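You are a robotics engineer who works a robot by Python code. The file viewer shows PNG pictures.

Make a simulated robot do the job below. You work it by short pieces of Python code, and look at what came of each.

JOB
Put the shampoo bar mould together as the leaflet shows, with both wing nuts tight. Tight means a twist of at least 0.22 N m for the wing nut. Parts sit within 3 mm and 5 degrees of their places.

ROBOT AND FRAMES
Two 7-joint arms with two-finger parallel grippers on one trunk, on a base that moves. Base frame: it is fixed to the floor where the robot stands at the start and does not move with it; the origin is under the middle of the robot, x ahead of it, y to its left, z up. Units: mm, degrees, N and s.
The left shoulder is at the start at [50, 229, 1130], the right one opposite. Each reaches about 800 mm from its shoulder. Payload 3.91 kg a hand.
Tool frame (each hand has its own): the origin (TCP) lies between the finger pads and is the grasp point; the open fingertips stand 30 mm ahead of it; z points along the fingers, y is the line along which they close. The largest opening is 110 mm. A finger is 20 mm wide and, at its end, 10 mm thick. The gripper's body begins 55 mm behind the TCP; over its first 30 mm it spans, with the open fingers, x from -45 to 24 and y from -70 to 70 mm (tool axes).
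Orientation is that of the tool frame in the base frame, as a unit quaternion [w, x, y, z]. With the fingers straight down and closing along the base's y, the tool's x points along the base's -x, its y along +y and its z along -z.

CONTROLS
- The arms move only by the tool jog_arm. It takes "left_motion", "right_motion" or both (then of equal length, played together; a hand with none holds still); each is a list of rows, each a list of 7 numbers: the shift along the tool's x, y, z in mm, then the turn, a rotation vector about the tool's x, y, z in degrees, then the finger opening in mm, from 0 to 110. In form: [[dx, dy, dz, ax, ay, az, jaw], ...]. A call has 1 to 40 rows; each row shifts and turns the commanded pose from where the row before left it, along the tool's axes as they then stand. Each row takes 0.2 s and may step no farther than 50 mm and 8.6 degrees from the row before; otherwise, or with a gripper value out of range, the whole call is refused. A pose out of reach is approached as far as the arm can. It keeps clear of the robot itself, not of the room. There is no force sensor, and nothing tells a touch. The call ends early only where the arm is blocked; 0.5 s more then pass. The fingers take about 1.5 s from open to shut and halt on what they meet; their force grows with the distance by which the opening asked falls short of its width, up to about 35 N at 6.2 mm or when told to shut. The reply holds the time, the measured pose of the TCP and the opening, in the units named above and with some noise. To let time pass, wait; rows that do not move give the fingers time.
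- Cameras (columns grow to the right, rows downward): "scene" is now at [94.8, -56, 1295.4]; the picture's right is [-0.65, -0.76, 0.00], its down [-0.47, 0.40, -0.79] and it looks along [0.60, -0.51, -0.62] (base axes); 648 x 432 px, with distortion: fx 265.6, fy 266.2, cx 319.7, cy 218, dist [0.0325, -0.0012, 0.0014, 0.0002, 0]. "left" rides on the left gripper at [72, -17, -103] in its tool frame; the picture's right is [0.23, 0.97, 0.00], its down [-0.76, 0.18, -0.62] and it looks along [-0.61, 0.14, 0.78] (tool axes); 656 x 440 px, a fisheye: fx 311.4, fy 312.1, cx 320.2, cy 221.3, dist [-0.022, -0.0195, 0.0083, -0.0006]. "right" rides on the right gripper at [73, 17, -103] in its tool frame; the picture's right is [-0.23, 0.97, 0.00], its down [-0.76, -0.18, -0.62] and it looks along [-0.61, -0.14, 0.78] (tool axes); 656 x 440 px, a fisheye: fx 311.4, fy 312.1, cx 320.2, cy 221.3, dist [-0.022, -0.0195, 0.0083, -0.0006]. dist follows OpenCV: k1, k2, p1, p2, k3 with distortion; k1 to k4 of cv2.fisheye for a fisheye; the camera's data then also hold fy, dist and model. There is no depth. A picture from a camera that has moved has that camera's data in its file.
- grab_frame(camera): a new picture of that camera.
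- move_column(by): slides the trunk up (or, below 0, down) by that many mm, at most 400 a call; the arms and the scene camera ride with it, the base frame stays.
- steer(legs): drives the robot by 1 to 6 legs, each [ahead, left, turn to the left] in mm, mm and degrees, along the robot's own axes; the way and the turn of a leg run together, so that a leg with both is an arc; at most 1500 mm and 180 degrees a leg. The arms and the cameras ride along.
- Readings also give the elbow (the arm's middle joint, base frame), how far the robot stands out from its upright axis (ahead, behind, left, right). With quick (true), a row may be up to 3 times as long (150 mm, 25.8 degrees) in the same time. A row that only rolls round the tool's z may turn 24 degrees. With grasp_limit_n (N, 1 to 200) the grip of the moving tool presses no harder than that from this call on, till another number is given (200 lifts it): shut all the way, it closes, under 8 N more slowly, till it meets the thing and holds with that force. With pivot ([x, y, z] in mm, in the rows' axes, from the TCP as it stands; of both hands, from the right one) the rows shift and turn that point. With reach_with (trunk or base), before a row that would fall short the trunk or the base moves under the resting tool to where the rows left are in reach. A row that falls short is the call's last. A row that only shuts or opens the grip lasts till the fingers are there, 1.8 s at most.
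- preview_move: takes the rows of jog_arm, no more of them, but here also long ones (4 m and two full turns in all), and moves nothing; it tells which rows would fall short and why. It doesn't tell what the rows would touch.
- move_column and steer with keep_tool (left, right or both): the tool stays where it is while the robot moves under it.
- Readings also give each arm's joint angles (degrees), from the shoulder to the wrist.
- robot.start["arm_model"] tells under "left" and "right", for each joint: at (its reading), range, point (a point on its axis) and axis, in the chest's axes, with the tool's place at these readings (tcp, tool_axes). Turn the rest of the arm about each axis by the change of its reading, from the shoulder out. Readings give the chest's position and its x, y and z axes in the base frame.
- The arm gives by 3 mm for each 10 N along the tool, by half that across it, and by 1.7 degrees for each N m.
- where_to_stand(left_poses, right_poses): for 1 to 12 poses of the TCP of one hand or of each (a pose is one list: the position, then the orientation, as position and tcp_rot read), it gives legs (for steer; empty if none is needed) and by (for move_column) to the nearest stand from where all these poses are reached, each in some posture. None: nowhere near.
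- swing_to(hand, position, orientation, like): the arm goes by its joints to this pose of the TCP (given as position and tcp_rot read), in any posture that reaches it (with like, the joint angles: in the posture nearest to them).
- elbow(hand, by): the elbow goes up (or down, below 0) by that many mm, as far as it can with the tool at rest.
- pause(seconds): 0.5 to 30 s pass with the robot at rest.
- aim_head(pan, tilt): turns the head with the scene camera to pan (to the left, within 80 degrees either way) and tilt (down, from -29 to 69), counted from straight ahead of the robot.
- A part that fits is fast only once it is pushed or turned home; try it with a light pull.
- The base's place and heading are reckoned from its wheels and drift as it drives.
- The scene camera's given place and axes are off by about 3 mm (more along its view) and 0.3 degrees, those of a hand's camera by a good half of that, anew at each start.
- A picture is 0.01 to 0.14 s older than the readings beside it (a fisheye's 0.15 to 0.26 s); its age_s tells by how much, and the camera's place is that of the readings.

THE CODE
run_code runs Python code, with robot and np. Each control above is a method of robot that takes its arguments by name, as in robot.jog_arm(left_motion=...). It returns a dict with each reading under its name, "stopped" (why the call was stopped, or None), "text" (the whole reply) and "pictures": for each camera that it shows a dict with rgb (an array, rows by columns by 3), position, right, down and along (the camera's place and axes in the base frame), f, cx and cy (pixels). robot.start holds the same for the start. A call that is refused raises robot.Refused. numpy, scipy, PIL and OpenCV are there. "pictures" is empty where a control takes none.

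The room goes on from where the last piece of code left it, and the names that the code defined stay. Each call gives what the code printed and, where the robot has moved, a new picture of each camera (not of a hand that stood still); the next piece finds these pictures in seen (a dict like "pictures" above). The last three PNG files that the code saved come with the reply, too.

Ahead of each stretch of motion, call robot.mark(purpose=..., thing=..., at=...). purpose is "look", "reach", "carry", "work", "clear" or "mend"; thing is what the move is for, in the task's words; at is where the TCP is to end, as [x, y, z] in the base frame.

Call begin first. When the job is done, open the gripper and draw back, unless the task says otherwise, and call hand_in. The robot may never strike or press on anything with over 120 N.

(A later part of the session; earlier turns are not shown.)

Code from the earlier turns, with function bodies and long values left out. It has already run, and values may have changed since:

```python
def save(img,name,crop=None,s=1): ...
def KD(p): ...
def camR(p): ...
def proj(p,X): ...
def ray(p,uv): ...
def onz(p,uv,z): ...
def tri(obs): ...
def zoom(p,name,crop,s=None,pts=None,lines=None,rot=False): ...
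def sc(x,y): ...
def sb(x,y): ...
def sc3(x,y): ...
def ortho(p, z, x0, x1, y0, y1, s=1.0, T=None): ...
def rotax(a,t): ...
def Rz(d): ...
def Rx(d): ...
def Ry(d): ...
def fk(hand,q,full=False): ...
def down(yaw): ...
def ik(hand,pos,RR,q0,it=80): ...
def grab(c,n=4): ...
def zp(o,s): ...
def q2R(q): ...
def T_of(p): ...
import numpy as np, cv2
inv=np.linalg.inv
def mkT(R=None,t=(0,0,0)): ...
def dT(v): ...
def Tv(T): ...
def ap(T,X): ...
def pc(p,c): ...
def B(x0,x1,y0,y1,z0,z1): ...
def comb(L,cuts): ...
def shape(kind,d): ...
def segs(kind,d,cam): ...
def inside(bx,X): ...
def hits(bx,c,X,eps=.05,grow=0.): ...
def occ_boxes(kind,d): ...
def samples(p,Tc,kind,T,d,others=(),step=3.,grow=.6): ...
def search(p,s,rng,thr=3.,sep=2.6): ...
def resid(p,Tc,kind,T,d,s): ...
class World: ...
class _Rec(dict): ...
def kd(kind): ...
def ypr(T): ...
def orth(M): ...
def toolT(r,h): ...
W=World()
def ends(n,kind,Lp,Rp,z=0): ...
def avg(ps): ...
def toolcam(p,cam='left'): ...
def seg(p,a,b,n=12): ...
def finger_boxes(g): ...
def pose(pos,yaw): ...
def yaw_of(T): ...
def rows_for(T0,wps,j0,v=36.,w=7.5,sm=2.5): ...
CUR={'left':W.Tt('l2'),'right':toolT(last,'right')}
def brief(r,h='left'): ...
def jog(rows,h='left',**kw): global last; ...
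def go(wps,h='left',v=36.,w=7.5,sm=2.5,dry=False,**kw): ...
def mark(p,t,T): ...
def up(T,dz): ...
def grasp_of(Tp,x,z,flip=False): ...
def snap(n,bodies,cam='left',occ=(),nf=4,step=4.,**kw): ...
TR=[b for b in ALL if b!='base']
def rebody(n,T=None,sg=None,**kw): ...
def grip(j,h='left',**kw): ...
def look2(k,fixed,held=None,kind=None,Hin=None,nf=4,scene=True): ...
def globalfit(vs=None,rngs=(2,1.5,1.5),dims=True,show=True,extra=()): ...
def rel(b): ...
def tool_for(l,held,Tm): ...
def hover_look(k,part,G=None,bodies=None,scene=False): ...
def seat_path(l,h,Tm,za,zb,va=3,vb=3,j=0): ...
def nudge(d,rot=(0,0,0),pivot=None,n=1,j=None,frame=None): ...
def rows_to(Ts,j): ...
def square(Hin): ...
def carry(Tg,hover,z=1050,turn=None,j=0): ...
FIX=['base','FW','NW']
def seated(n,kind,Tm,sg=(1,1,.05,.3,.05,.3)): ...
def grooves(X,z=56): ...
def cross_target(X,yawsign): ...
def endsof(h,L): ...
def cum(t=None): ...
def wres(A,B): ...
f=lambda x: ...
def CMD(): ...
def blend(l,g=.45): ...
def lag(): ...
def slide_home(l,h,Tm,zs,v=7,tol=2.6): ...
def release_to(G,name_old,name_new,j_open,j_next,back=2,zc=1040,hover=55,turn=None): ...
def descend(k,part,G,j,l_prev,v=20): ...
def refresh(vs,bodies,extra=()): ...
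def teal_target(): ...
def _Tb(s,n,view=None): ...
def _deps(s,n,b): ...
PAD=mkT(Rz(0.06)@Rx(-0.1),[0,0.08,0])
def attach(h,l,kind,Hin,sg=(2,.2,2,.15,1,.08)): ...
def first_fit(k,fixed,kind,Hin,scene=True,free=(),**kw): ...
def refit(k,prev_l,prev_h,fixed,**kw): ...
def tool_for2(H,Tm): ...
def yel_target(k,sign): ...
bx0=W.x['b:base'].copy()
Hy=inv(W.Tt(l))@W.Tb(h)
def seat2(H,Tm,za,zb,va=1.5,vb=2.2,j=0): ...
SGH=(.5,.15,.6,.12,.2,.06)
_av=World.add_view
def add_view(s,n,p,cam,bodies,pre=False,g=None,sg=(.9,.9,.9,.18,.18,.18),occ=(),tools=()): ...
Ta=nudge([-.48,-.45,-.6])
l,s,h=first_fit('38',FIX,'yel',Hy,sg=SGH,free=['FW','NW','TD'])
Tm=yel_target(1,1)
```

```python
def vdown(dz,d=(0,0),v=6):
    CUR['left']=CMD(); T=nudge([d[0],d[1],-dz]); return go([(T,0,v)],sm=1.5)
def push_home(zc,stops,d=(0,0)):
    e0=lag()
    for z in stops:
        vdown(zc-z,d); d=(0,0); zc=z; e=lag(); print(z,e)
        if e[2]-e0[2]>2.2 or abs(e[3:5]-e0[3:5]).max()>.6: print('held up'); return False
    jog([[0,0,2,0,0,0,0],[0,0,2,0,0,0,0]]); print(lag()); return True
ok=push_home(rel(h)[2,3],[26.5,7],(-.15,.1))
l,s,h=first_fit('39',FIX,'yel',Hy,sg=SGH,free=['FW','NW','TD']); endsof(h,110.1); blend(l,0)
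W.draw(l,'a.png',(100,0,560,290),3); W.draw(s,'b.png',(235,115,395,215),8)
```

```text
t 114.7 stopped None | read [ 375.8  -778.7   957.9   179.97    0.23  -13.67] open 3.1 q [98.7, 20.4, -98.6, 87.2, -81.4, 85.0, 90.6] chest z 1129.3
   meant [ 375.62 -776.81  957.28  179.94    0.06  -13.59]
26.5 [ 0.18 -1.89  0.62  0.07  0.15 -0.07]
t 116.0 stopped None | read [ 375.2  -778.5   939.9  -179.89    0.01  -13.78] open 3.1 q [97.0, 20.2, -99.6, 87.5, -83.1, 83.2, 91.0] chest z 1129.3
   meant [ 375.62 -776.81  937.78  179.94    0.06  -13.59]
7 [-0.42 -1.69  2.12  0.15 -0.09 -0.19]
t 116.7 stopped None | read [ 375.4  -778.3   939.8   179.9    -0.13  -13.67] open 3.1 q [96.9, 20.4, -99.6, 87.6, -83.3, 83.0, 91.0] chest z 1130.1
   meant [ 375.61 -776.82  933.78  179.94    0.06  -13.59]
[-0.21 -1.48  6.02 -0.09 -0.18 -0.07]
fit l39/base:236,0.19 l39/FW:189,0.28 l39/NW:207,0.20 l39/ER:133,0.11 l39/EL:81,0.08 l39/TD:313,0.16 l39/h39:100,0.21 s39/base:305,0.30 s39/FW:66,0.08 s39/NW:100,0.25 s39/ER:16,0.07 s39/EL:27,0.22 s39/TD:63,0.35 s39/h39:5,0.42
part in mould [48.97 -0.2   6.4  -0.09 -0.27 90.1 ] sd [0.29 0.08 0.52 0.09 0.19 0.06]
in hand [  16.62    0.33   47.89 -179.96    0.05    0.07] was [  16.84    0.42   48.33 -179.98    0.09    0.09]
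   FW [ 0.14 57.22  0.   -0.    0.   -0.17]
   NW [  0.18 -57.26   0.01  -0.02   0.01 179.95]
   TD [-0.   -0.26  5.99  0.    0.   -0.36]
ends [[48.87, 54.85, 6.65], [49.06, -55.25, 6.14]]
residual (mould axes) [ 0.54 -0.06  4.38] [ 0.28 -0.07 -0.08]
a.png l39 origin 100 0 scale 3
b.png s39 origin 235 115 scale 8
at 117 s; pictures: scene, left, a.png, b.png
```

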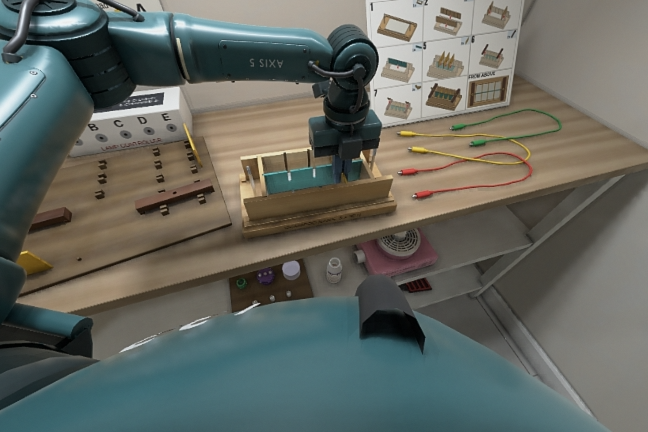

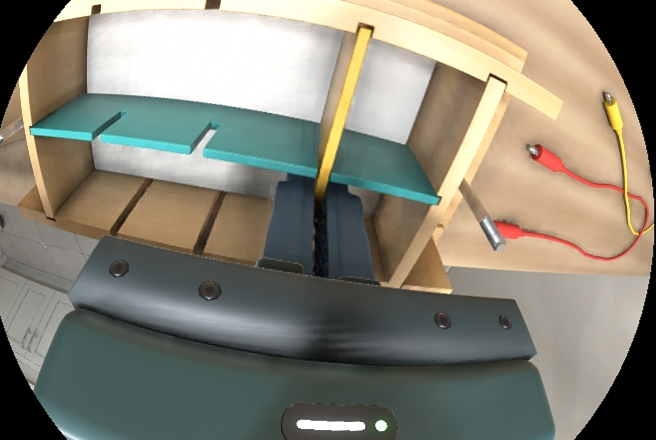

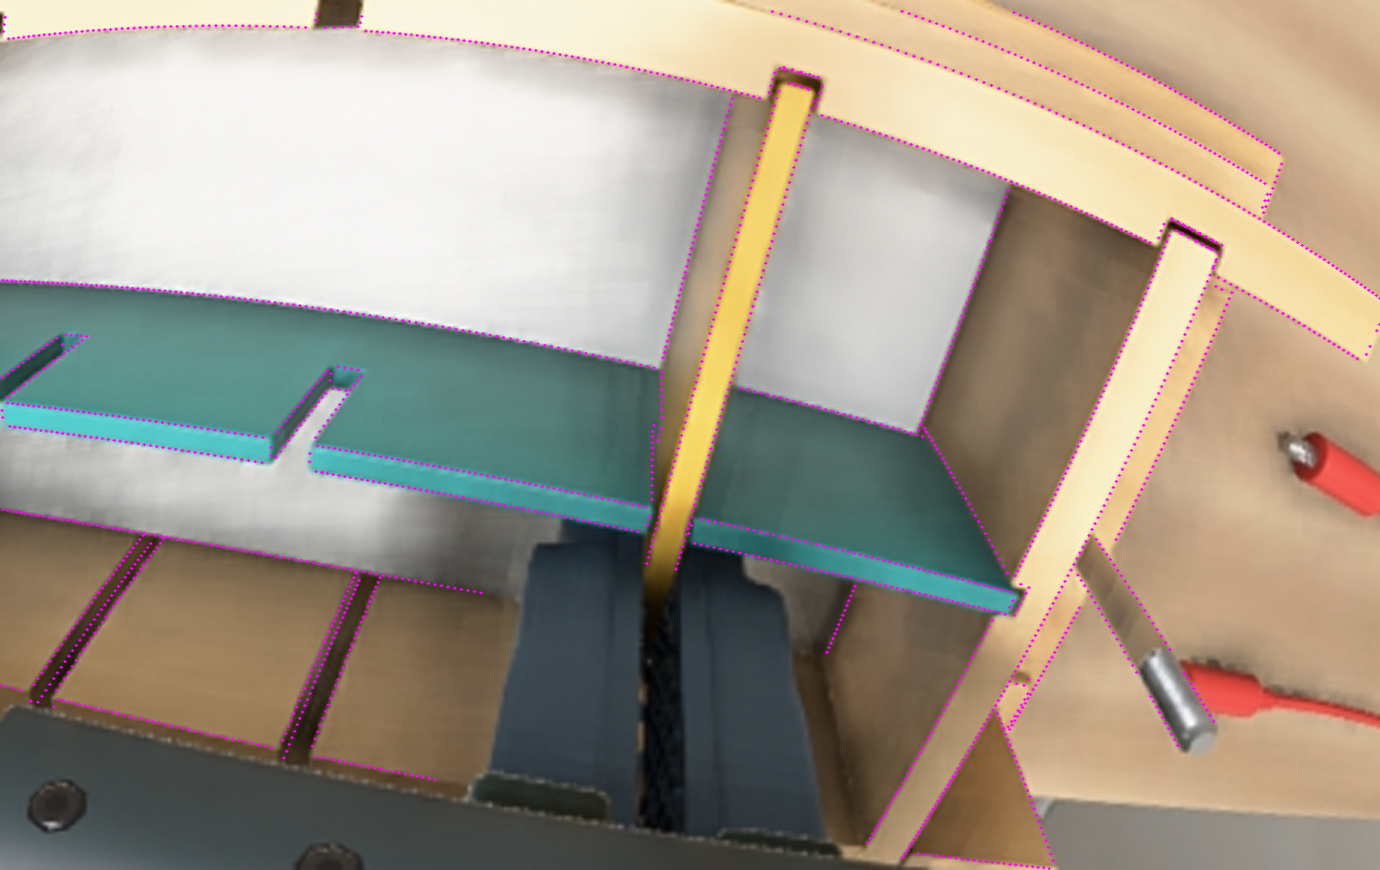

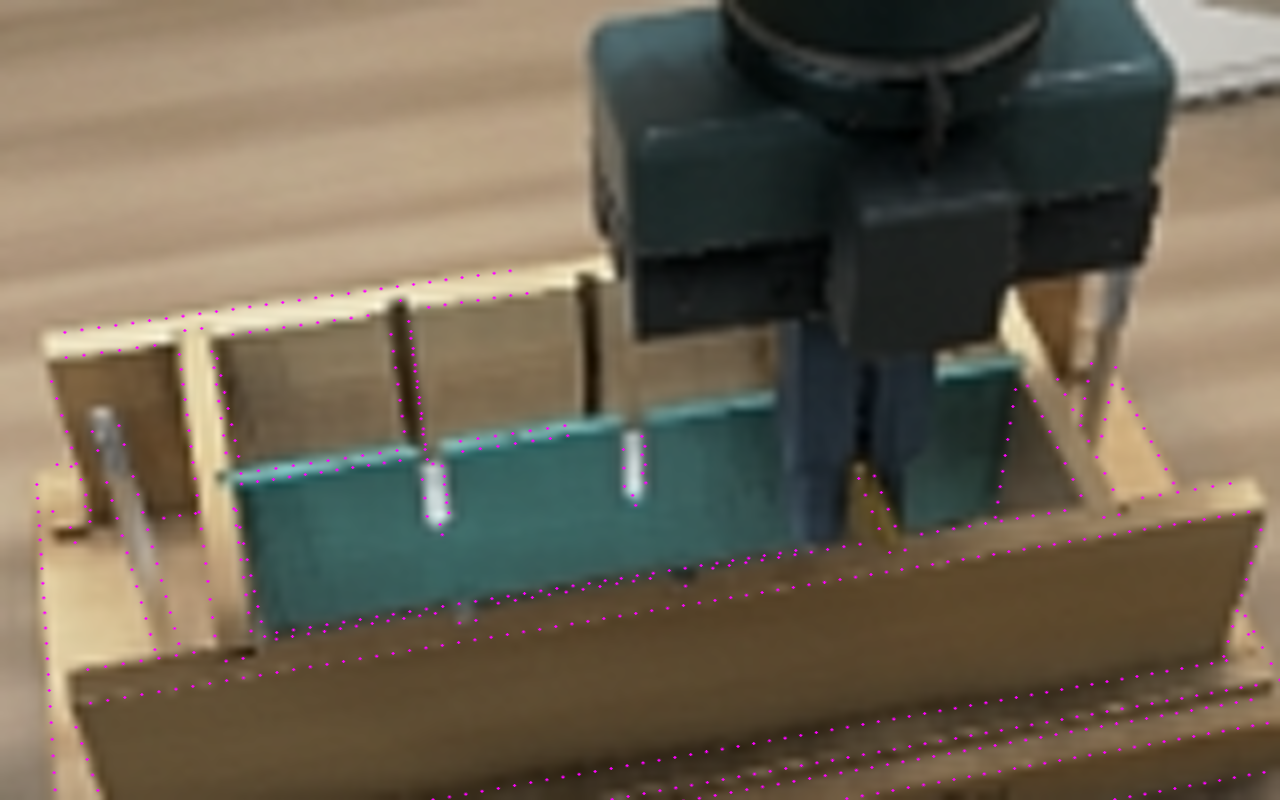

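```python
_rows_for=rows_for
def rows_for(T0,wps,j0,v=36.,w=7.5,sm=2.5):
    rows,path=_rows_for(T0,wps,j0,v,w,sm)
    if len(rows)>14: rows.append([0.]*6+[rows[-1][6]])
    return rows,path
seated('YR','yel',mkT(Rz(90.05),[48.9,-.2,6]),(1,1,.2,.2,.05,.3)); FIX.append('YR')
G=grasp_of(W.Tb('y3'),17,49,flip=True); print(ypr(G),ypr(inv(G)@W.Tb('y3')))
r=release_to(G,'cross divider','cross divider',16,22,back=4)
l=hover_look('40','y3')
snap('s40',FIX,'scene',nf=3); refresh(['s40'],[]); W.draw('s40','b.png',(220,125,410,245),7)
```

```text
[ 628.16 -539.31  918.31  180.     -0.      0.96] [ 17.  -0.  49. 180.   0. 180.]
t 117.4 stopped None | read [ 376.3  -777.1   938.3   179.85    0.33  -13.78] open 16.2 q [96.8, 20.5, -99.5, 87.5, -82.9, 83.1, 90.7] chest z 1129.8
   meant [ 375.62 -776.81  937.78  179.94    0.06  -13.59]
t 121.5 stopped None | read [ 628.6  -541.3   973.3  -179.66    0.11    0.92] open 22.0 q [99.9, 54.5, -99.5, 73.1, -84.2, 90.7, 57.5] chest z 1130.0
   meant [ 628.16 -539.31  973.31  180.     -0.      0.96]
fit l40/y1:41,0.20 l40/y3:138,0.14 l40/b1:53,0.59 l40/b2:90,0.18 l40/tray:66,0.27
tool [ 627.4  -540.09  975.62 -179.7     0.24    0.96] tool-meant [-0.77  0.77 -2.32  0.3  -0.24 -0.01] v [ 0.52  0.79 -1.68 -0.13  0.1   0.  ]
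part in tool [  18.22   -0.21  106.24 -179.7    -0.24 -179.99]
a.png l40 origin 20 0 scale 2
b.png s40 origin 220 125 scale 7
at 122 s; pictures: scene, left, a.png, b.png
```

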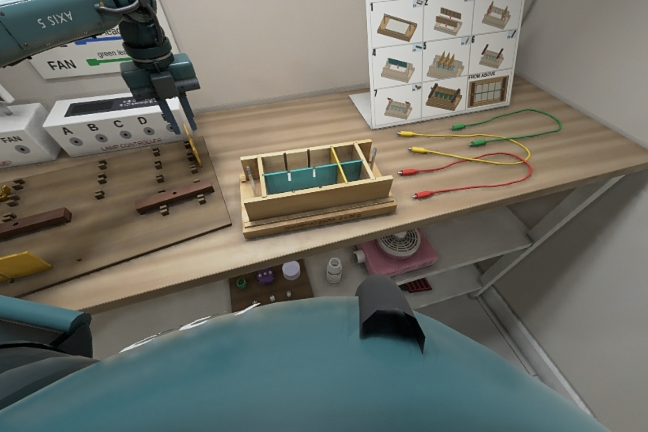

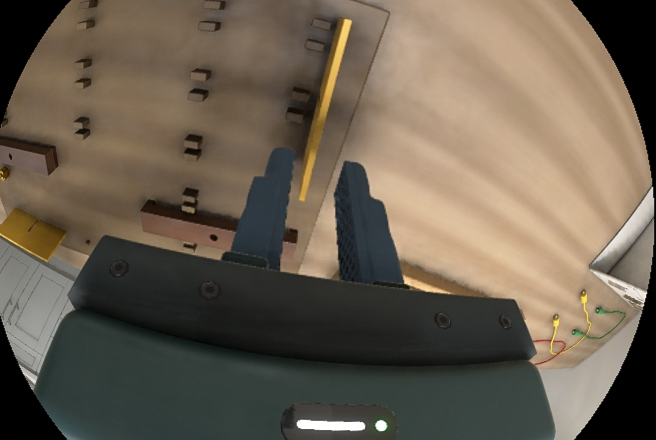

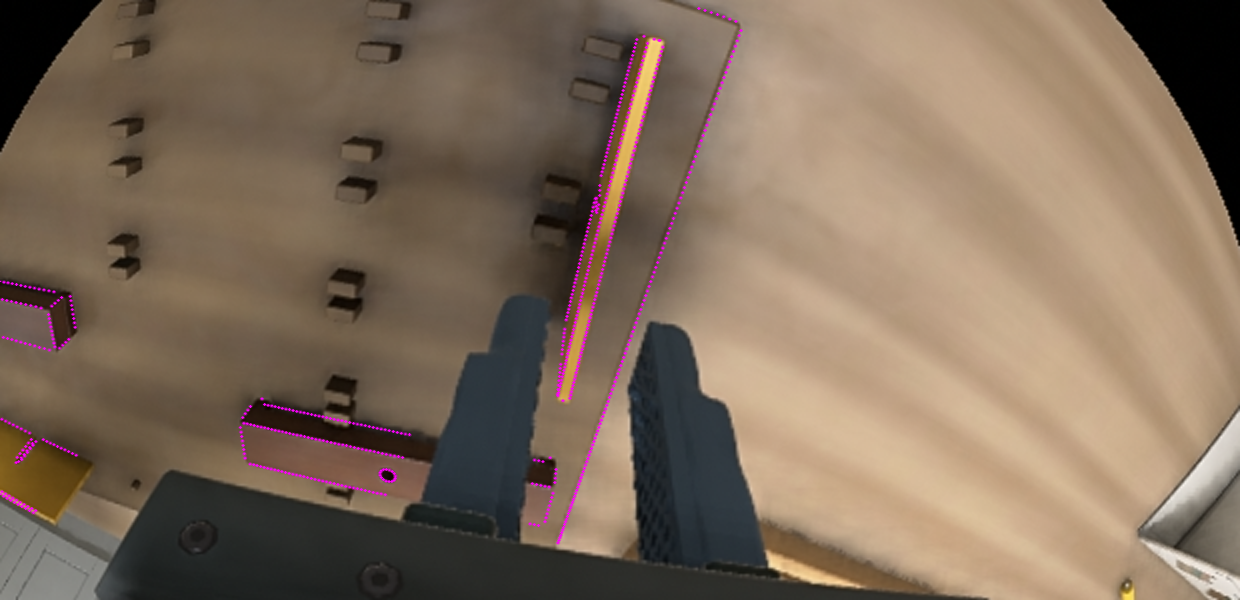

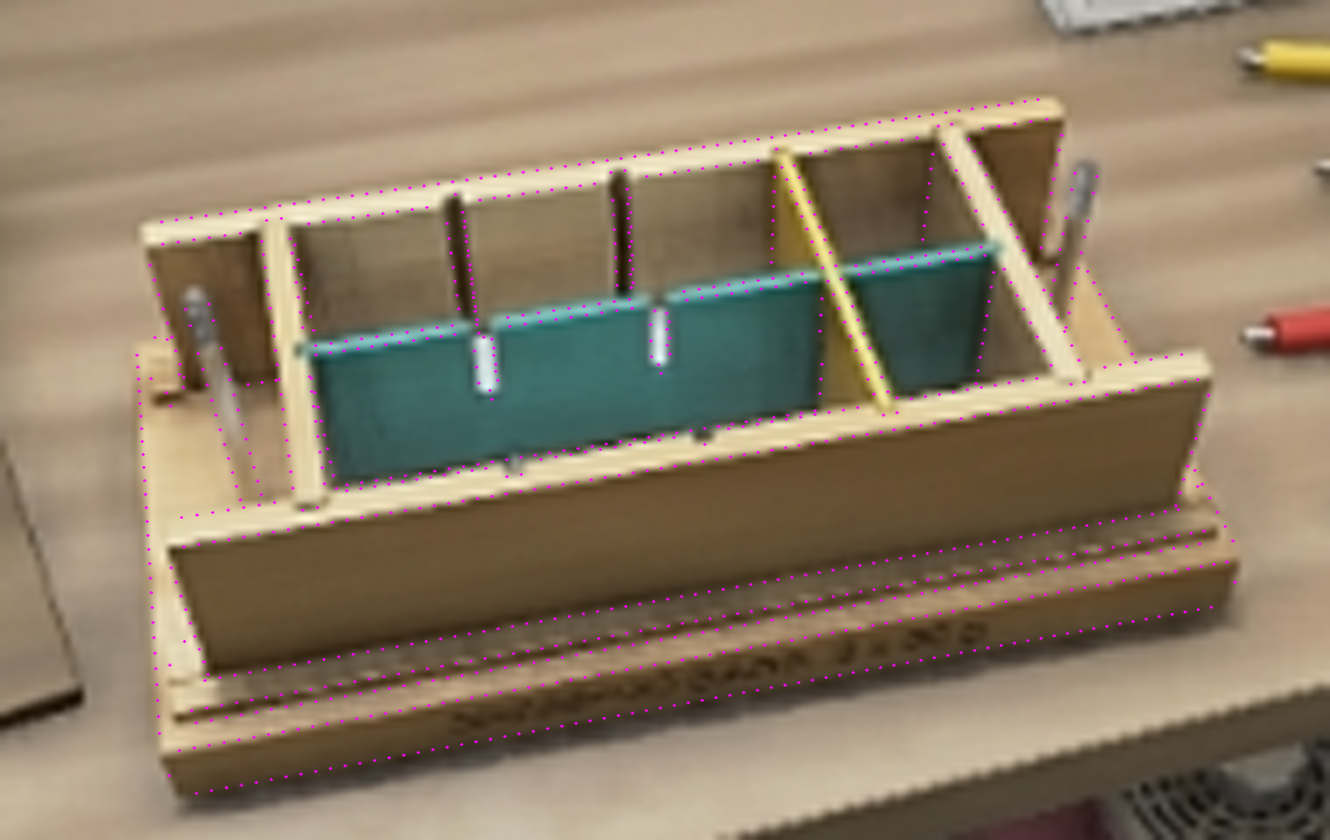

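```python
l,Hin,ok=descend('41','y3',G,18,'l40')
assert ok and abs(Hin[1,3])<1.6
r=grip(0); assert r['left_opening']>1
Hin=PAD@square(Hin); Hin[1,3]=.33
Tm=yel_target(0,1); Tm=Tm@mkT(Rz(180)); Tg=W.Tb('base')@mkT(None,[-.55,0,0])@Tm@inv(Hin); print(ypr(Tm),ypr(Tg))
assert abs(yaw_of(Tg)-346)<3
mark('carry','cross divider',up(Tg,6))
r=carry(Tg,58.5,z=1045); TR.remove('y3')
l,s,h=first_fit('42',FIX,'yel',Hin,sg=(.8,.15,1,.12,.3,.06),free=['FW','NW','TD']); endsof(h,110.1); blend(l); Tm=yel_target(0,1)@mkT(Rz(180))
W.draw(l,'a.png',(290,0,400,160),6)
```

```text
residual (mould axes) [ 0.94 -0.55  2.32] [-0.31  0.23  0.01]
t 123.3 stopped None | read [ 629.2  -541.2   916.9   180.     -0.11    0.8 ] open 18.3 q [93.7, 54.8, -100.3, 73.4, -85.9, 83.6, 57.6] chest z 1129.9
   meant [ 628.16 -539.31  918.31  180.     -0.      0.96]
fit l41/y1:20,0.37 l41/y3:197,0.14 l41/b1:16,0.09 l41/tray:39,0.19
part in tool [ 17.24  -0.84  48.71 179.73   0.1  179.97]
t 124.1 stopped None | read [ 629.2  -541.3   917.    180.     -0.11    0.8 ] open 3.1 q [93.7, 54.8, -100.3, 73.5, -85.9, 83.5, 57.6] chest z 1130.0
   meant [ 628.76 -539.01  916.92  179.82   -0.14    0.95]
grooves [ 0.14 56.38 56.  ] [  0.17 -56.45  56.01] gap 112.83112290040415
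teal slot [ 0.   -0.26 55.99]
[  0.1   -0.26   0.     0.     0.   -89.98] [ 386.73 -729.38  932.65 -179.9    -0.    -13.78]
t 128.4 stopped None | read [ 387.   -731.9   992.5  -179.87   -0.1   -13.67] open 3.1 q [102.0, 29.3, -96.4, 96.3, -79.7, 88.7, 91.2] chest z 1130.3
   meant [ 386.73 -729.38  991.15 -179.9    -0.    -13.78]
fit l42/base:277,0.18 l42/FW:177,0.25 l42/NW:212,0.18 l42/ER:90,0.20 l42/EL:96,0.23 l42/TD:212,0.12 l42/YR:118,0.22 l42/h42:120,0.20 s42/base:309,0.29 s42/FW:107,0.10 s42/NW:103,0.12 s42/ER:27,0.12 s42/EL:26,0.19 s42/TD:82,0.39 s42/YR:26,0.13 s42/h42:19,0.44
part in mould [ -0.51  -0.09  60.08  -0.18   0.25 -89.77] sd [0.29 0.09 0.73 0.09 0.27 0.05]
in hand [  17.52    0.38   47.41  179.98   -0.08 -179.91] was [  17.24    0.33   48.71 -179.9     0.   -179.94]
   FW [ 0.13 57.11  0.    0.    0.   -0.1 ]
   NW [  0.15 -57.16   0.01  -0.     0.01 179.87]
   TD [-0.06 -0.23  5.88  0.05 -0.   -0.36]
ends [[-0.29, -55.14, 59.85], [-0.73, 54.96, 60.32]]
residual (mould axes) [-0.   -0.25  0.23] [0.16 0.05 0.24]
grooves [ 0.12 56.28 56.  ] [  0.13 -56.32  56.01] gap 112.59720531949382
teal slot [-0.06 -0.28 55.88]
a.png l42 origin 290 0 scale 6
at 128 s; pictures: scene, left, a.png
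```

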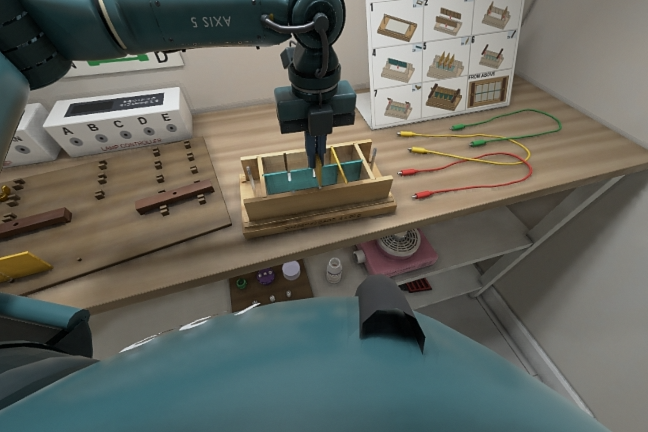

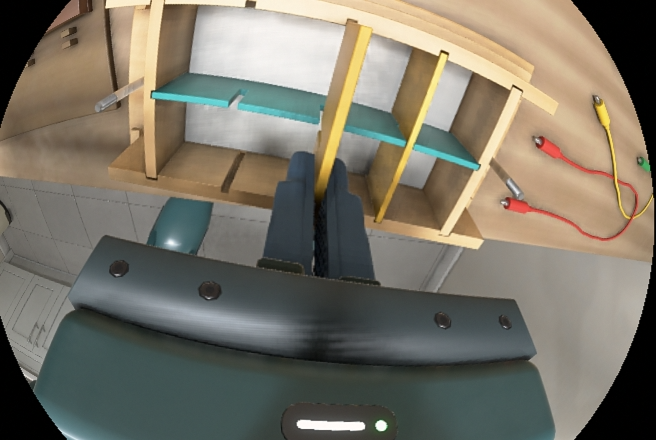

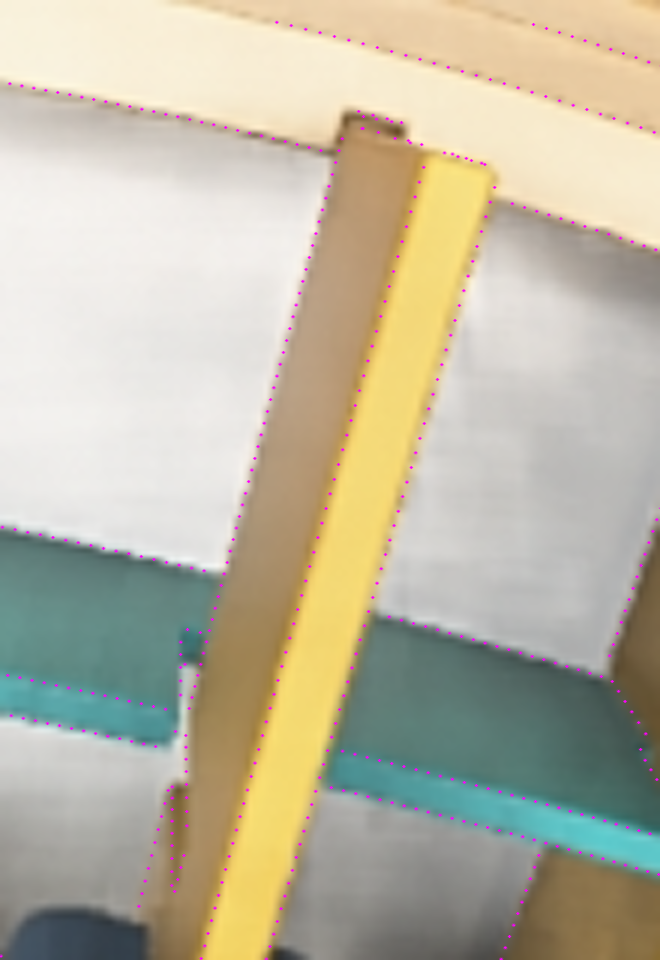

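```python
Hy=inv(W.Tt(l))@W.Tb(h)
CUR['left']=CMD(); print(lag())
Ta=nudge([.38,-.1,-.6]); r=jog(rows_to([Ta,up(Ta,-2),up(Ta,-4.2),up(Ta,-6),up(Ta,-6)],0)); print('lag',lag())
l,s,h=first_fit('43',FIX,'yel',Hy,sg=SGH,free=['FW','NW','TD']); endsof(h,110.1); blend(l); Tm=yel_target(0,1)
W.draw(l,'a.png',(290,0,400,160),6)
```

```text
[ 0.27 -2.52  1.35  0.01 -0.1   0.11]
t 129.5 stopped None | read [ 385.3  -731.2   985.1  -179.87   -0.1   -13.67] open 3.1 q [101.4, 29.2, -96.7, 96.5, -80.3, 88.0, 91.3] chest z 1130.2
   meant [ 386.54 -729.73  984.55 -179.9    -0.    -13.78]
lag [-1.24 -1.47  0.55  0.01 -0.1   0.11]
fit l43/base:261,0.22 l43/FW:182,0.23 l43/NW:207,0.18 l43/ER:92,0.27 l43/EL:101,0.23 l43/TD:218,0.12 l43/YR:121,0.15 l43/h43:120,0.19 s43/base:310,0.26 s43/FW:107,0.12 s43/NW:102,0.14 s43/ER:27,0.10 s43/EL:27,0.23 s43/TD:78,0.43 s43/YR:26,0.14 s43/h43:18,0.13
part in mould [  0.48  -0.19  54.92  -0.18   0.18 -89.77] sd [0.23 0.08 0.52 0.08 0.19 0.05]
in hand [  17.52    0.34   47.03  179.98   -0.05 -179.91] was [  17.52    0.38   47.41  179.98   -0.08 -179.91]
   FW [ 0.09 57.15  0.    0.    0.   -0.08]
   NW [  0.16 -57.07   0.     0.     0.01 179.9 ]
   TD [-0.01 -0.2   5.85  0.02 -0.   -0.34]
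ends [[0.7, -55.23, 54.74], [0.26, 54.86, 55.09]]
residual (mould axes) [ 0.65 -0.22  1.29] [0.13 0.06 0.24]
grooves [ 0.09 56.31 56.  ] [  0.15 -56.23  56.  ] gap 112.54280040254348
teal slot [-0.01 -0.21 55.85]
a.png l43 origin 290 0 scale 6
at 130 s; pictures: scene, left, a.png
```

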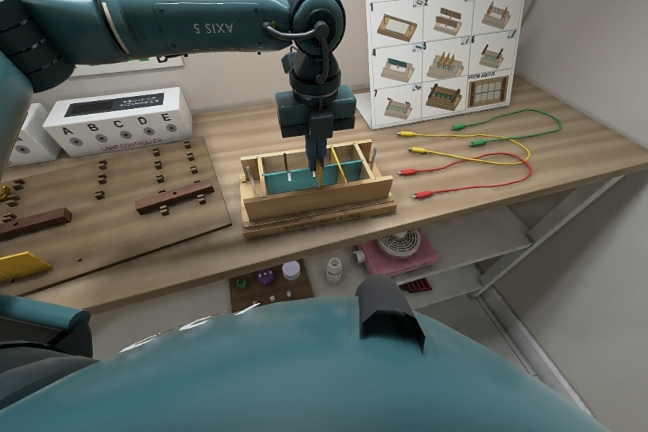

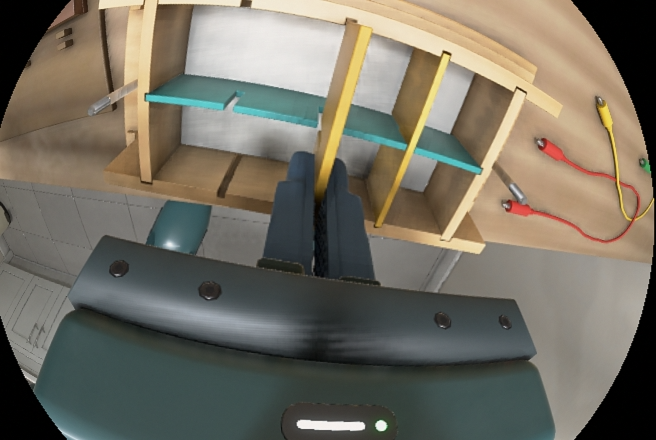

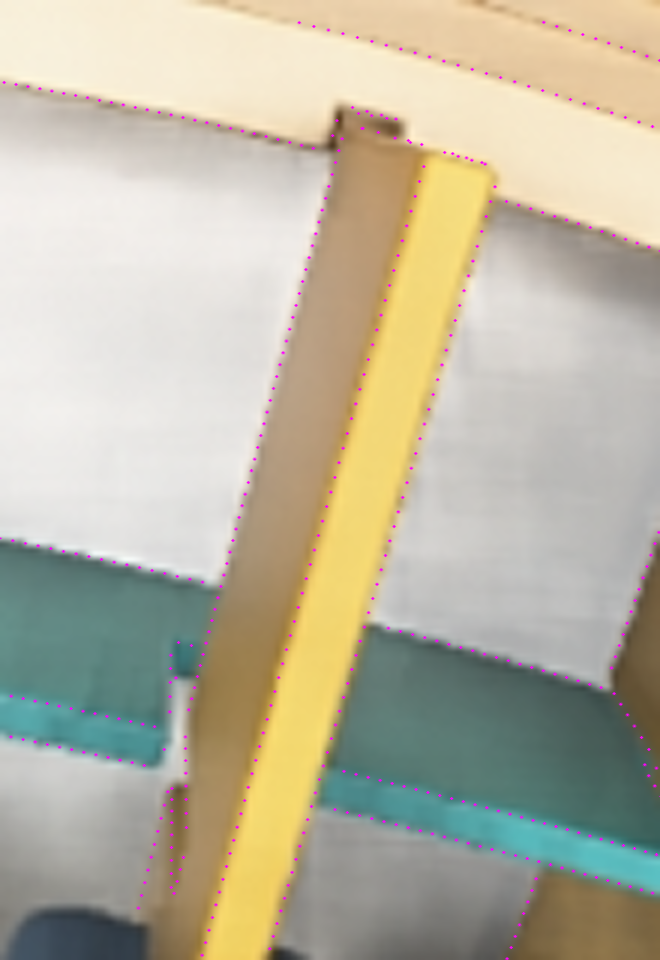

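```python
def push_home(zc,stops,d=(0,0),press=2.6):
    e0=lag()
    for z in stops:
        vdown(zc-z,d,v=(2.5 if zc-z<8 else 6)); d=(0,0); zc=z; e=lag(); print(z,e)
        if e[2]-e0[2]>2.4 or abs(e[3:5]-e0[3:5]).max()>.6: print('held up'); return False
    jog([[0,0,press/2,0,0,0,0],[0,0,press/2,0,0,0,0]]); print(lag()); return True
ok=push_home(rel(h)[2,3],[50,26.5,7],(-.33,0))
l,s,h=first_fit('44',FIX,'yel',Hy,sg=SGH,free=['FW','NW','TD']); endsof(h,110.1); blend(l,0)
W.draw(l,'a.png',(100,0,560,290),3)
```

```text
t 130.6 stopped None | read [ 387.2  -730.9   981.   -179.87   -0.1   -13.67] open 3.1 q [100.9, 29.3, -97.0, 96.6, -80.8, 87.6, 91.4] chest z 1130.3
   meant [ 386.62 -729.41  979.63 -179.9    -0.    -13.78]
50 [ 0.58 -1.49  1.37  0.01 -0.1   0.11]
t 132.2 stopped None | read [ 386.   -732.2   955.6  -179.87   -0.1   -13.67] open 3.1 q [99.0, 29.2, -99.1, 96.8, -82.8, 84.7, 91.5] chest z 1131.0
   meant [ 386.62 -729.41  956.13 -179.9    -0.    -13.78]
26.5 [-0.62 -2.79 -0.53  0.01 -0.1   0.11]
t 133.3 stopped None | read [ 387.1  -730.8   939.7  -179.87   -0.1   -13.67] open 3.1 q [97.3, 29.1, -100.0, 96.9, -84.5, 83.0, 91.8] chest z 1131.1
   meant [ 386.62 -729.41  936.63 -179.9    -0.    -13.78]
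7 [ 0.48 -1.39  3.07  0.01 -0.1   0.11]
held up
fit l44/base:236,0.24 l44/FW:232,0.28 l44/NW:148,0.17 l44/ER:113,0.15 l44/EL:132,0.14 l44/TD:295,0.16 l44/YR:147,0.13 l44/h44:102,0.24 s44/base:307,0.22 s44/FW:34,0.17 s44/NW:101,0.15 s44/ER:17,0.07 s44/EL:27,0.20 s44/TD:40,0.45 s44/YR:14,0.17 s44/h44:6,0.20
part in mould [ -0.1    0.77   7.67  -0.21   0.24 -89.77] sd [0.26 0.09 0.52 0.09 0.19 0.06]
in hand [  17.43    0.32   47.02  179.95   -0.06 -179.92] was [  17.52    0.38   47.41  179.98   -0.08 -179.91]
   FW [-0.06 57.14 -0.   -0.    0.   -0.11]
   NW [  0.07 -57.12   0.     0.     0.02 179.95]
   TD [-0.16 -0.1   5.92 -0.07 -0.   -0.45]
ends [[0.12, -54.28, 7.44], [-0.32, 55.82, 7.9]]
residual (mould axes) [0.42 0.79 1.93] [0.18 0.06 0.23]
a.png l44 origin 100 0 scale 3
at 133 s; pictures: scene, left, a.png
```

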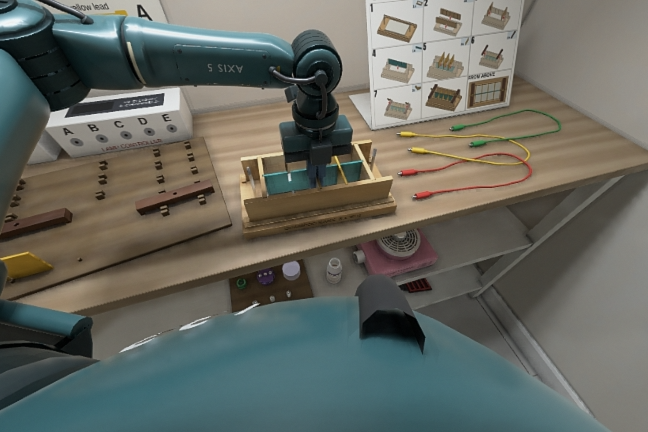

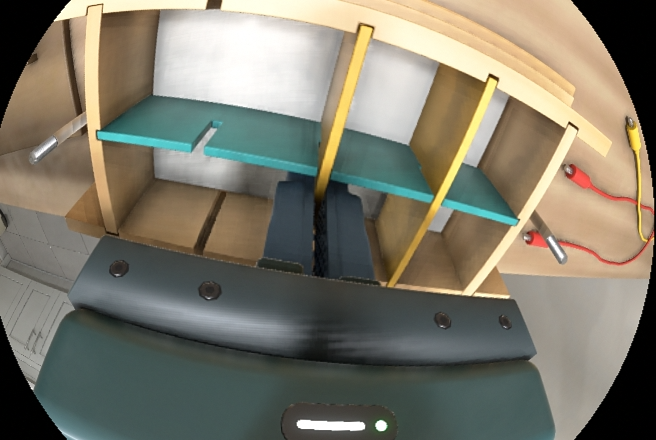

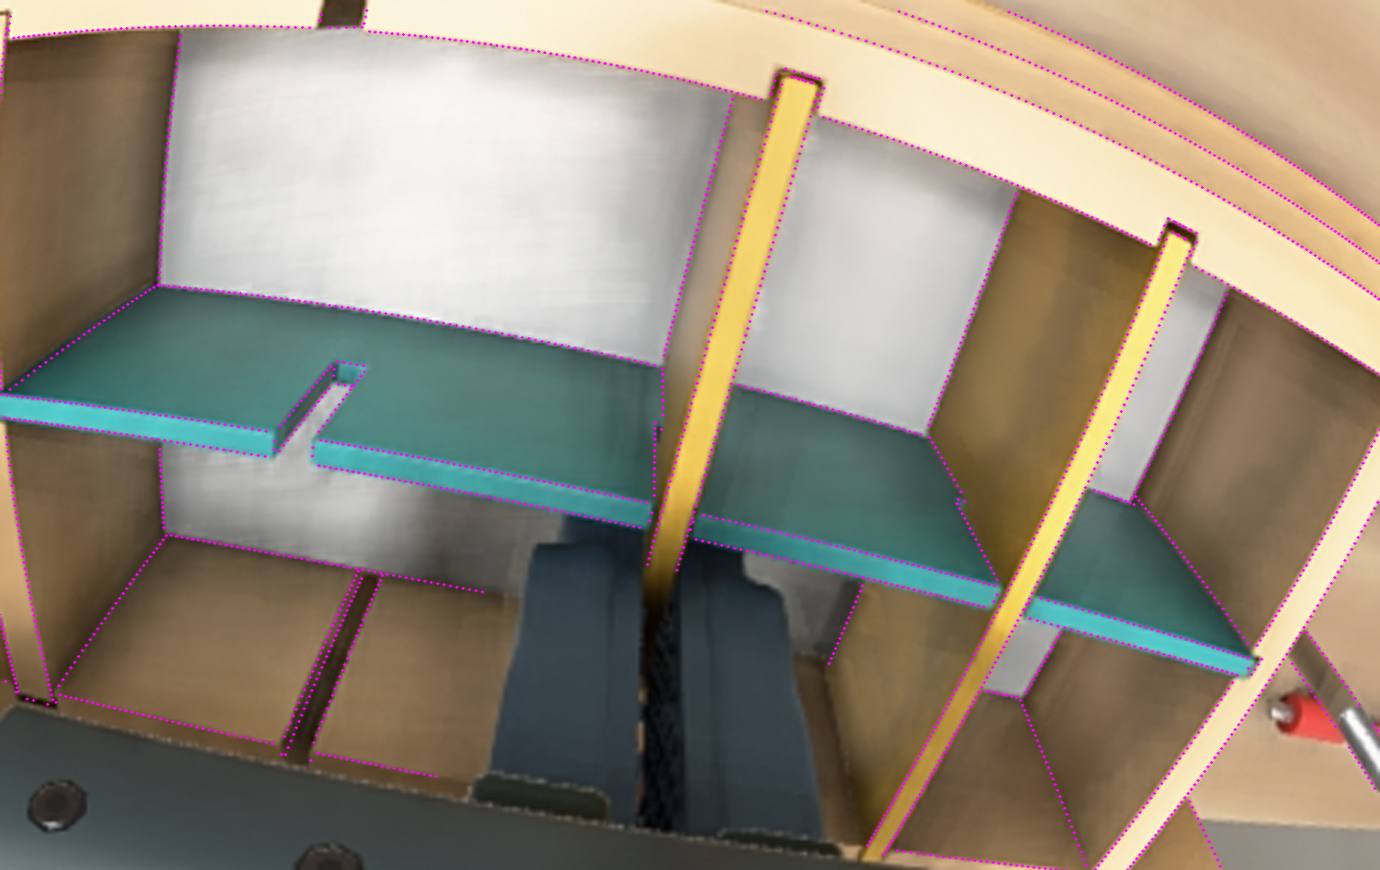

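```python
mark('work','cross divider',up(CMD(),-2))
r=jog([[0,0,1.6,0,0,0,0],[0,0,1.6,0,0,0,0]]); print(lag())
l,s,h=first_fit('45',FIX,'yel',Hy,sg=SGH,free=['FW','NW','TD']); endsof(h,110.1); blend(l,0)
```

```text
t 134.0 stopped None | read [ 386.8  -730.8   939.7  -179.99   -0.11  -13.67] open 3.1 q [97.2, 29.1, -100.0, 96.9, -84.6, 83.0, 91.8] chest z 1132.3
   meant [ 386.62 -729.41  933.43 -179.9    -0.    -13.78]
[ 0.18 -1.39  6.27 -0.11 -0.09  0.11]
fit l45/base:234,0.24 l45/FW:235,0.27 l45/NW:145,0.16 l45/ER:112,0.18 l45/EL:130,0.15 l45/TD:298,0.18 l45/YR:148,0.14 l45/h45:103,0.27 s45/base:305,0.23 s45/FW:34,0.18 s45/NW:99,0.14 s45/ER:17,0.04 s45/EL:27,0.17 s45/TD:40,0.47 s45/YR:12,0.15 s45/h45:6,0.30
part in mould [  0.03   0.52   6.42  -0.1    0.32 -89.75] sd [0.26 0.08 0.52 0.09 0.19 0.06]
in hand [  17.42    0.32   47.02  179.95   -0.06 -179.92] was [  17.52    0.38   47.41  179.98   -0.08 -179.91]
   FW [-0.12 57.13 -0.    0.    0.   -0.1 ]
   NW [  0.05 -57.13  -0.     0.     0.02 179.95]
   TD [-0.14 -0.06  5.94 -0.05 -0.   -0.45]
ends [[0.26, -54.53, 6.12], [-0.21, 55.57, 6.73]]
residual (mould axes) [0.46 0.49 3.87] [ 0.26 -0.06  0.25]
at 134 s; pictures: scene
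```

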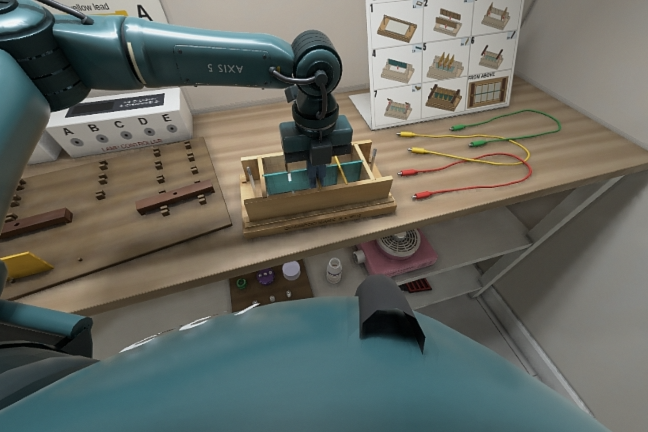

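```python
seated('YM','yel',mkT(Rz(90.2),[0,.4,6]),(1,1,.2,.2,.05,.3)); FIX.append('YM')
G=grasp_of(W.Tb('y1'),-17,49); print(ypr(G),ypr(inv(G)@W.Tb('y1')))
CUR['left']=CMD(); T0=CUR['left']
rows,_=rows_for(T0,[(up(T0,105),16,26),(up(G,106),22),(G,22,22)],16,w=8.3); t=robot.preview_move(left_motion=rows)['text']; print(t)
assert 'every row is in reach' in t
r=release_to(G,'cross divider','cross divider',16,22,back=3.5)
l=hover_look('46','y1')
```

```text
[ 455.18 -200.29  918.31 -180.     -0.    -97.49] [ 17.   0.  49. 180.   0.   0.]
every row is in reach
t 134.6 stopped None | read [ 386.7  -730.9   937.7  -179.87   -0.1   -14.14] open 16.0 q [97.1, 29.1, -100.0, 97.0, -84.7, 83.0, 91.4] chest z 1132.1
   meant [ 386.62 -729.41  936.93 -179.9    -0.    -13.78]
t 139.9 stopped None | read [ 456.7  -201.9   974.8   179.73    0.39  -97.54] open 21.7 q [86.2, 123.6, -82.6, 116.4, -86.4, 93.3, -65.8] chest z 1135.0
   meant [ 455.18 -200.29  973.31 -180.     -0.    -97.49]
fit l46/y1:141,0.25 l46/b1:148,0.33 l46/tray:116,0.27
tool [ 457.19 -200.75  974.19  179.88    0.55  -97.4 ] tool-meant [ 0.19 -2.05 -0.88 -0.12 -0.55 -0.09] v [ 0.42  0.79  0.71 -0.22 -0.02 -0.09]
part in tool [  17.81    1.85  104.72 -179.88    0.55    0.09]
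a.png l46 origin 20 0 scale 2
at 140 s; pictures: scene, left, a.png
```

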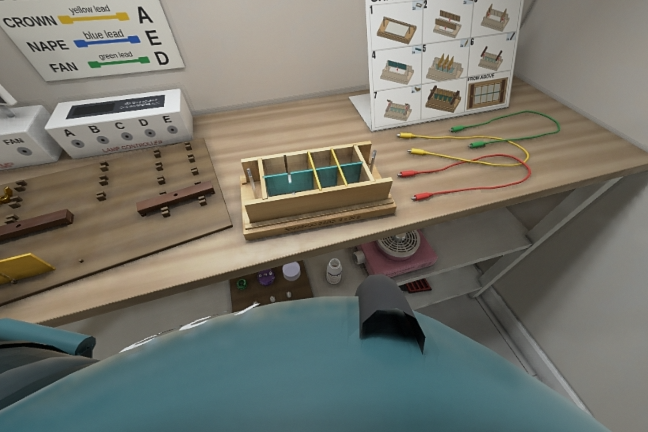

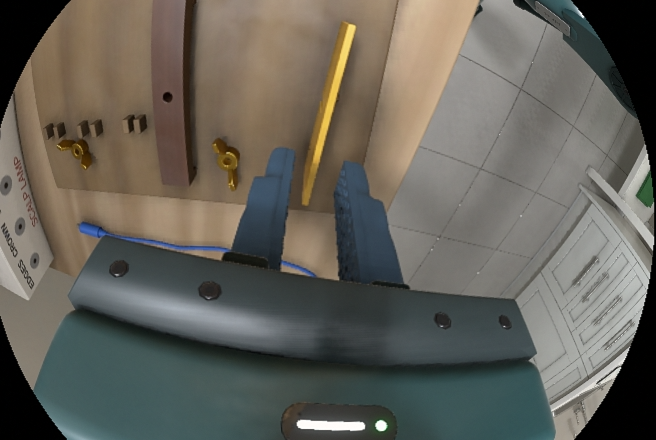

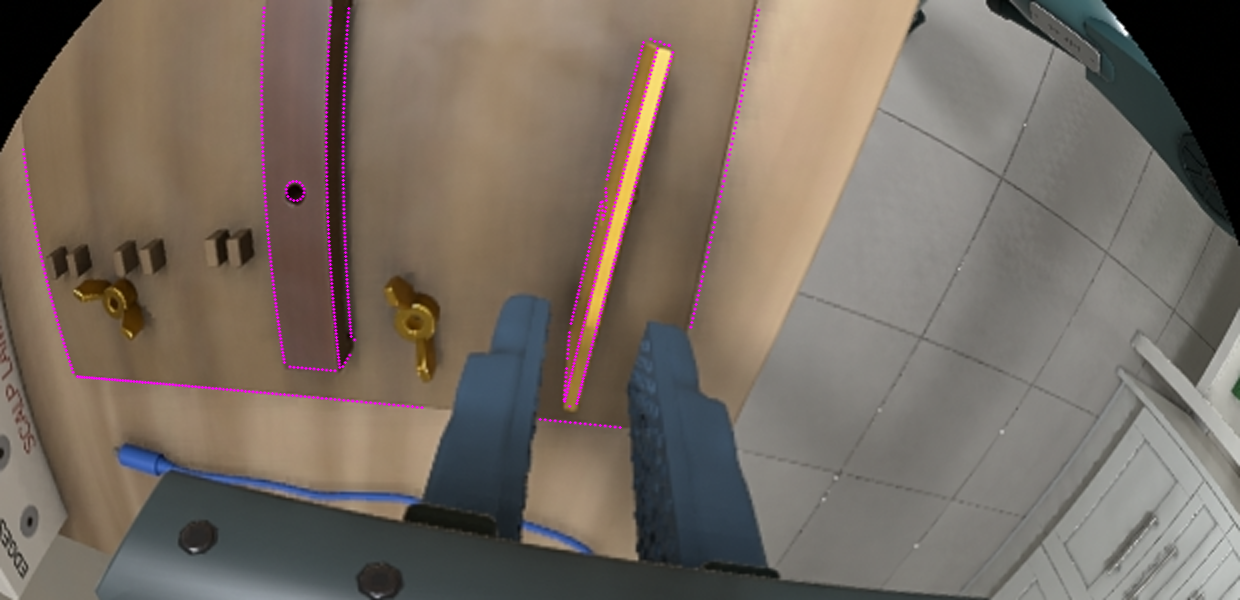

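```python
l,Hin,ok=descend('47','y1',G,18,'l46')
assert ok and abs(Hin[1,3])<1.8
r=grip(0); assert r['left_opening']>1
Hin=PAD@square(Hin); Hin[1,3]=.33
Tm=yel_target(-1,1); Tg=W.Tb('base')@mkT(None,[-.55,0,0])@Tm@inv(Hin); print(ypr(Tm),ypr(Tg))
assert abs(yaw_of(Tg)-346)<3
mark('carry','cross divider',up(Tg,6))
r=carry(Tg,58.5,z=1045); TR.remove('y1')
l,s,h=first_fit('48',FIX,'yel',Hin,sg=(.8,.15,1,.12,.3,.06),free=['FW','NW','TD']); endsof(h,110.1); blend(l); Tm=yel_target(-1,1)
W.draw(l,'a.png',(290,0,400,160),6)
```

```text
residual (mould axes) [-0.04  2.05  0.88] [-0.18  0.53  0.09]
t 141.5 stopped None | read [ 454.4  -202.5   919.4   179.94   -0.25  -97.87] open 18.7 q [84.6, 123.9, -91.9, 116.7, -90.0, 83.0, -66.5] chest z 1131.9
   meant [ 455.18 -200.29  918.31 -180.     -0.    -97.49]
fit l47/y1:198,0.21 l47/b1:193,0.18 l47/tray:73,1.37
part in tool [  16.48   -0.16   49.   -179.9    -0.32   -0.26]
t 142.3 stopped None | read [ 454.4  -202.5   919.3   179.94   -0.25  -97.87] open 2.8 q [84.6, 123.9, -91.9, 116.8, -90.0, 83.0, -66.5] chest z 1131.9
   meant [ 454.01 -200.35  917.78 -179.92   -0.33  -97.55]
grooves [-48.62  56.38  56.  ] [-48.47 -56.25  55.99] gap 112.63343849760399
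teal slot [-48.63   0.37  55.94]
[-48.57   0.37   0.     0.     0.    90.08] [ 399.73 -682.47  932.93 -179.9    -0.    -13.72]
t 147.4 stopped None | read [ 398.2  -686.3   991.8  -179.56    0.17  -13.78] open 2.8 q [92.1, 38.0, -84.8, 103.8, -86.5, 96.3, 90.7] chest z 1138.8
   meant [ 399.73 -682.47  991.43 -179.9    -0.    -13.72]
fit l48/base:261,0.24 l48/FW:188,0.20 l48/NW:178,0.20 l48/ER:80,0.14 l48/EL:104,0.41 l48/TD:185,0.14 l48/YR:110,0.14 l48/YM:117,0.27 l48/h48:115,0.14 s48/base:307,0.21 s48/FW:87,0.15 s48/NW:99,0.09 s48/ER:26,0.17 s48/EL:26,0.16 s48/TD:78,0.50 s48/YR:26,0.10 s48/YM:26,0.23 s48/h48:19,0.43
part in mould [-47.87   0.28  60.8    0.18   0.12  90.08] sd [0.32 0.09 0.73 0.09 0.27 0.05]
in hand [ 16.71   0.34  47.96 179.98   0.04   0.09] was [ 16.48   0.33  49.   179.9    0.     0.06]
   FW [ 0.02 57.05 -0.   -0.   -0.   -0.06]
   NW [  0.17 -56.99   0.     0.01   0.02 179.84]
   TD [ 0.05 -0.03  5.84  0.01  0.   -0.4 ]
ends [[-47.95, 55.33, 60.68], [-47.79, -54.77, 60.91]]
residual (mould axes) [ 1.33 -0.18  1.31] [-0.16  0.1   0.03]
grooves [-48.48  56.26  56.  ] [-48.34 -56.01  55.99] gap 112.27275267977525
teal slot [-48.45   0.3   55.84]
a.png l48 origin 290 0 scale 6
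at 147 s; pictures: scene, left, a.png
```

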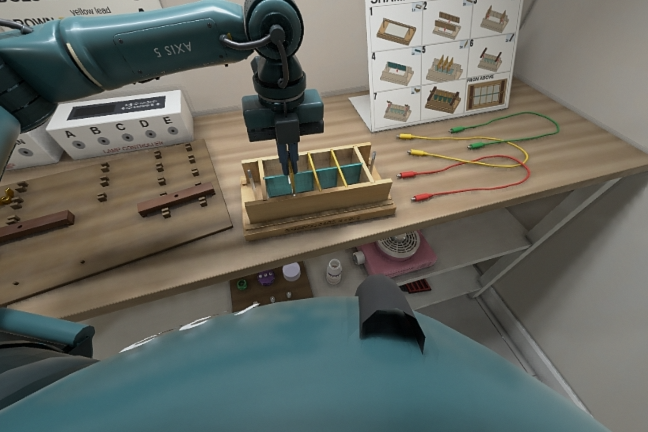

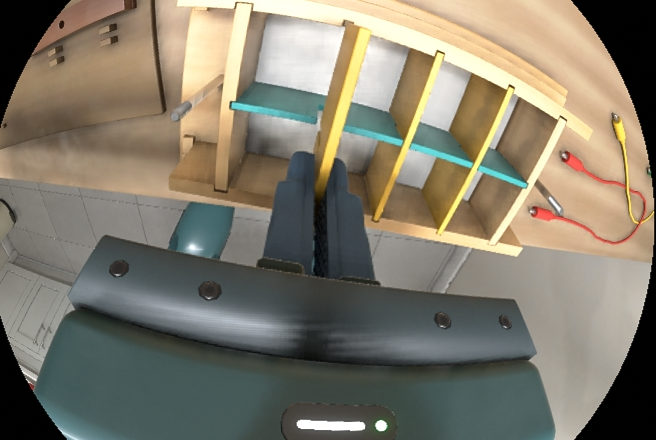

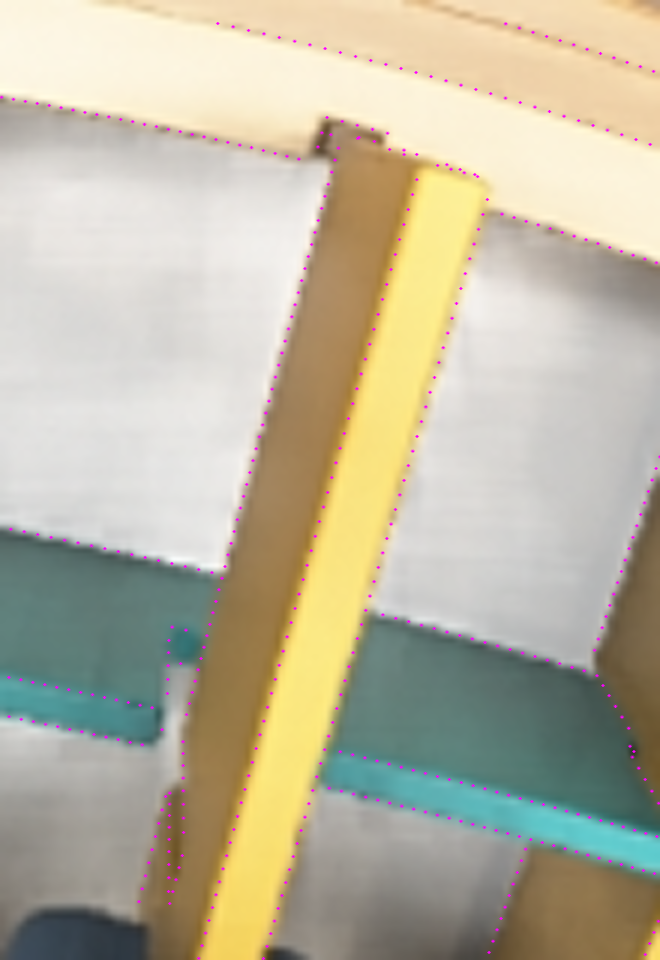

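```python
Hy=inv(W.Tt(l))@W.Tb(h)
CUR['left']=CMD(); print(lag())
Ta=nudge([-.25,0,-.8]); r=jog(rows_to([Ta,up(Ta,-2.2),up(Ta,-4.8),up(Ta,-7),up(Ta,-7)],0)); print('lag',lag())
l,s,h=first_fit('49',FIX,'yel',Hy,sg=SGH,free=['FW','NW','TD']); endsof(h,110.1); blend(l); Tm=yel_target(-1,1)
W.draw(l,'a.png',(290,0,400,160),6)
```

```text
[-1.53 -3.83  0.37  0.38  0.09 -0.06]
t 148.5 stopped None | read [ 399.9  -685.1   984.4  -179.56    0.17  -13.78] open 2.8 q [91.4, 38.3, -85.2, 104.1, -87.2, 95.6, 90.7] chest z 1138.8
   meant [ 399.79 -682.23  983.63 -179.9    -0.    -13.72]
lag [ 0.11 -2.87  0.77  0.38  0.09 -0.06]
fit l49/base:273,0.23 l49/FW:192,0.18 l49/NW:192,0.20 l49/ER:85,0.12 l49/EL:107,0.40 l49/TD:194,0.15 l49/YR:113,0.11 l49/YM:123,0.28 l49/h49:114,0.15 s49/base:307,0.19 s49/FW:89,0.15 s49/NW:99,0.09 s49/ER:26,0.14 s49/EL:26,0.18 s49/TD:72,0.50 s49/YR:26,0.11 s49/YM:26,0.25 s49/h49:19,0.49
part in mould [-48.74  -0.09  51.79   0.19   0.23  90.03] sd [0.26 0.08 0.52 0.08 0.19 0.05]
in hand [ 16.82   0.3   47.65 179.98   0.03   0.09] was [ 16.71   0.34  47.96 179.98   0.04   0.09]
   FW [ 0.07 57.07  0.   -0.   -0.   -0.07]
   NW [  0.2  -57.     0.     0.01   0.02 179.84]
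   TD [ 0.01 -0.02  5.85  0.01  0.   -0.43]
ends [[-48.77, 54.96, 51.57], [-48.71, -55.14, 52.01]]
residual (mould axes) [ 0.74 -0.58 -0.18] [-0.26  0.12 -0.02]
grooves [-48.43  56.29  56.  ] [-48.31 -56.02  55.99] gap 112.30901908987045
teal slot [-48.49   0.34  55.85]
a.png l49 origin 290 0 scale 6
at 149 s; pictures: scene, left, a.png
```

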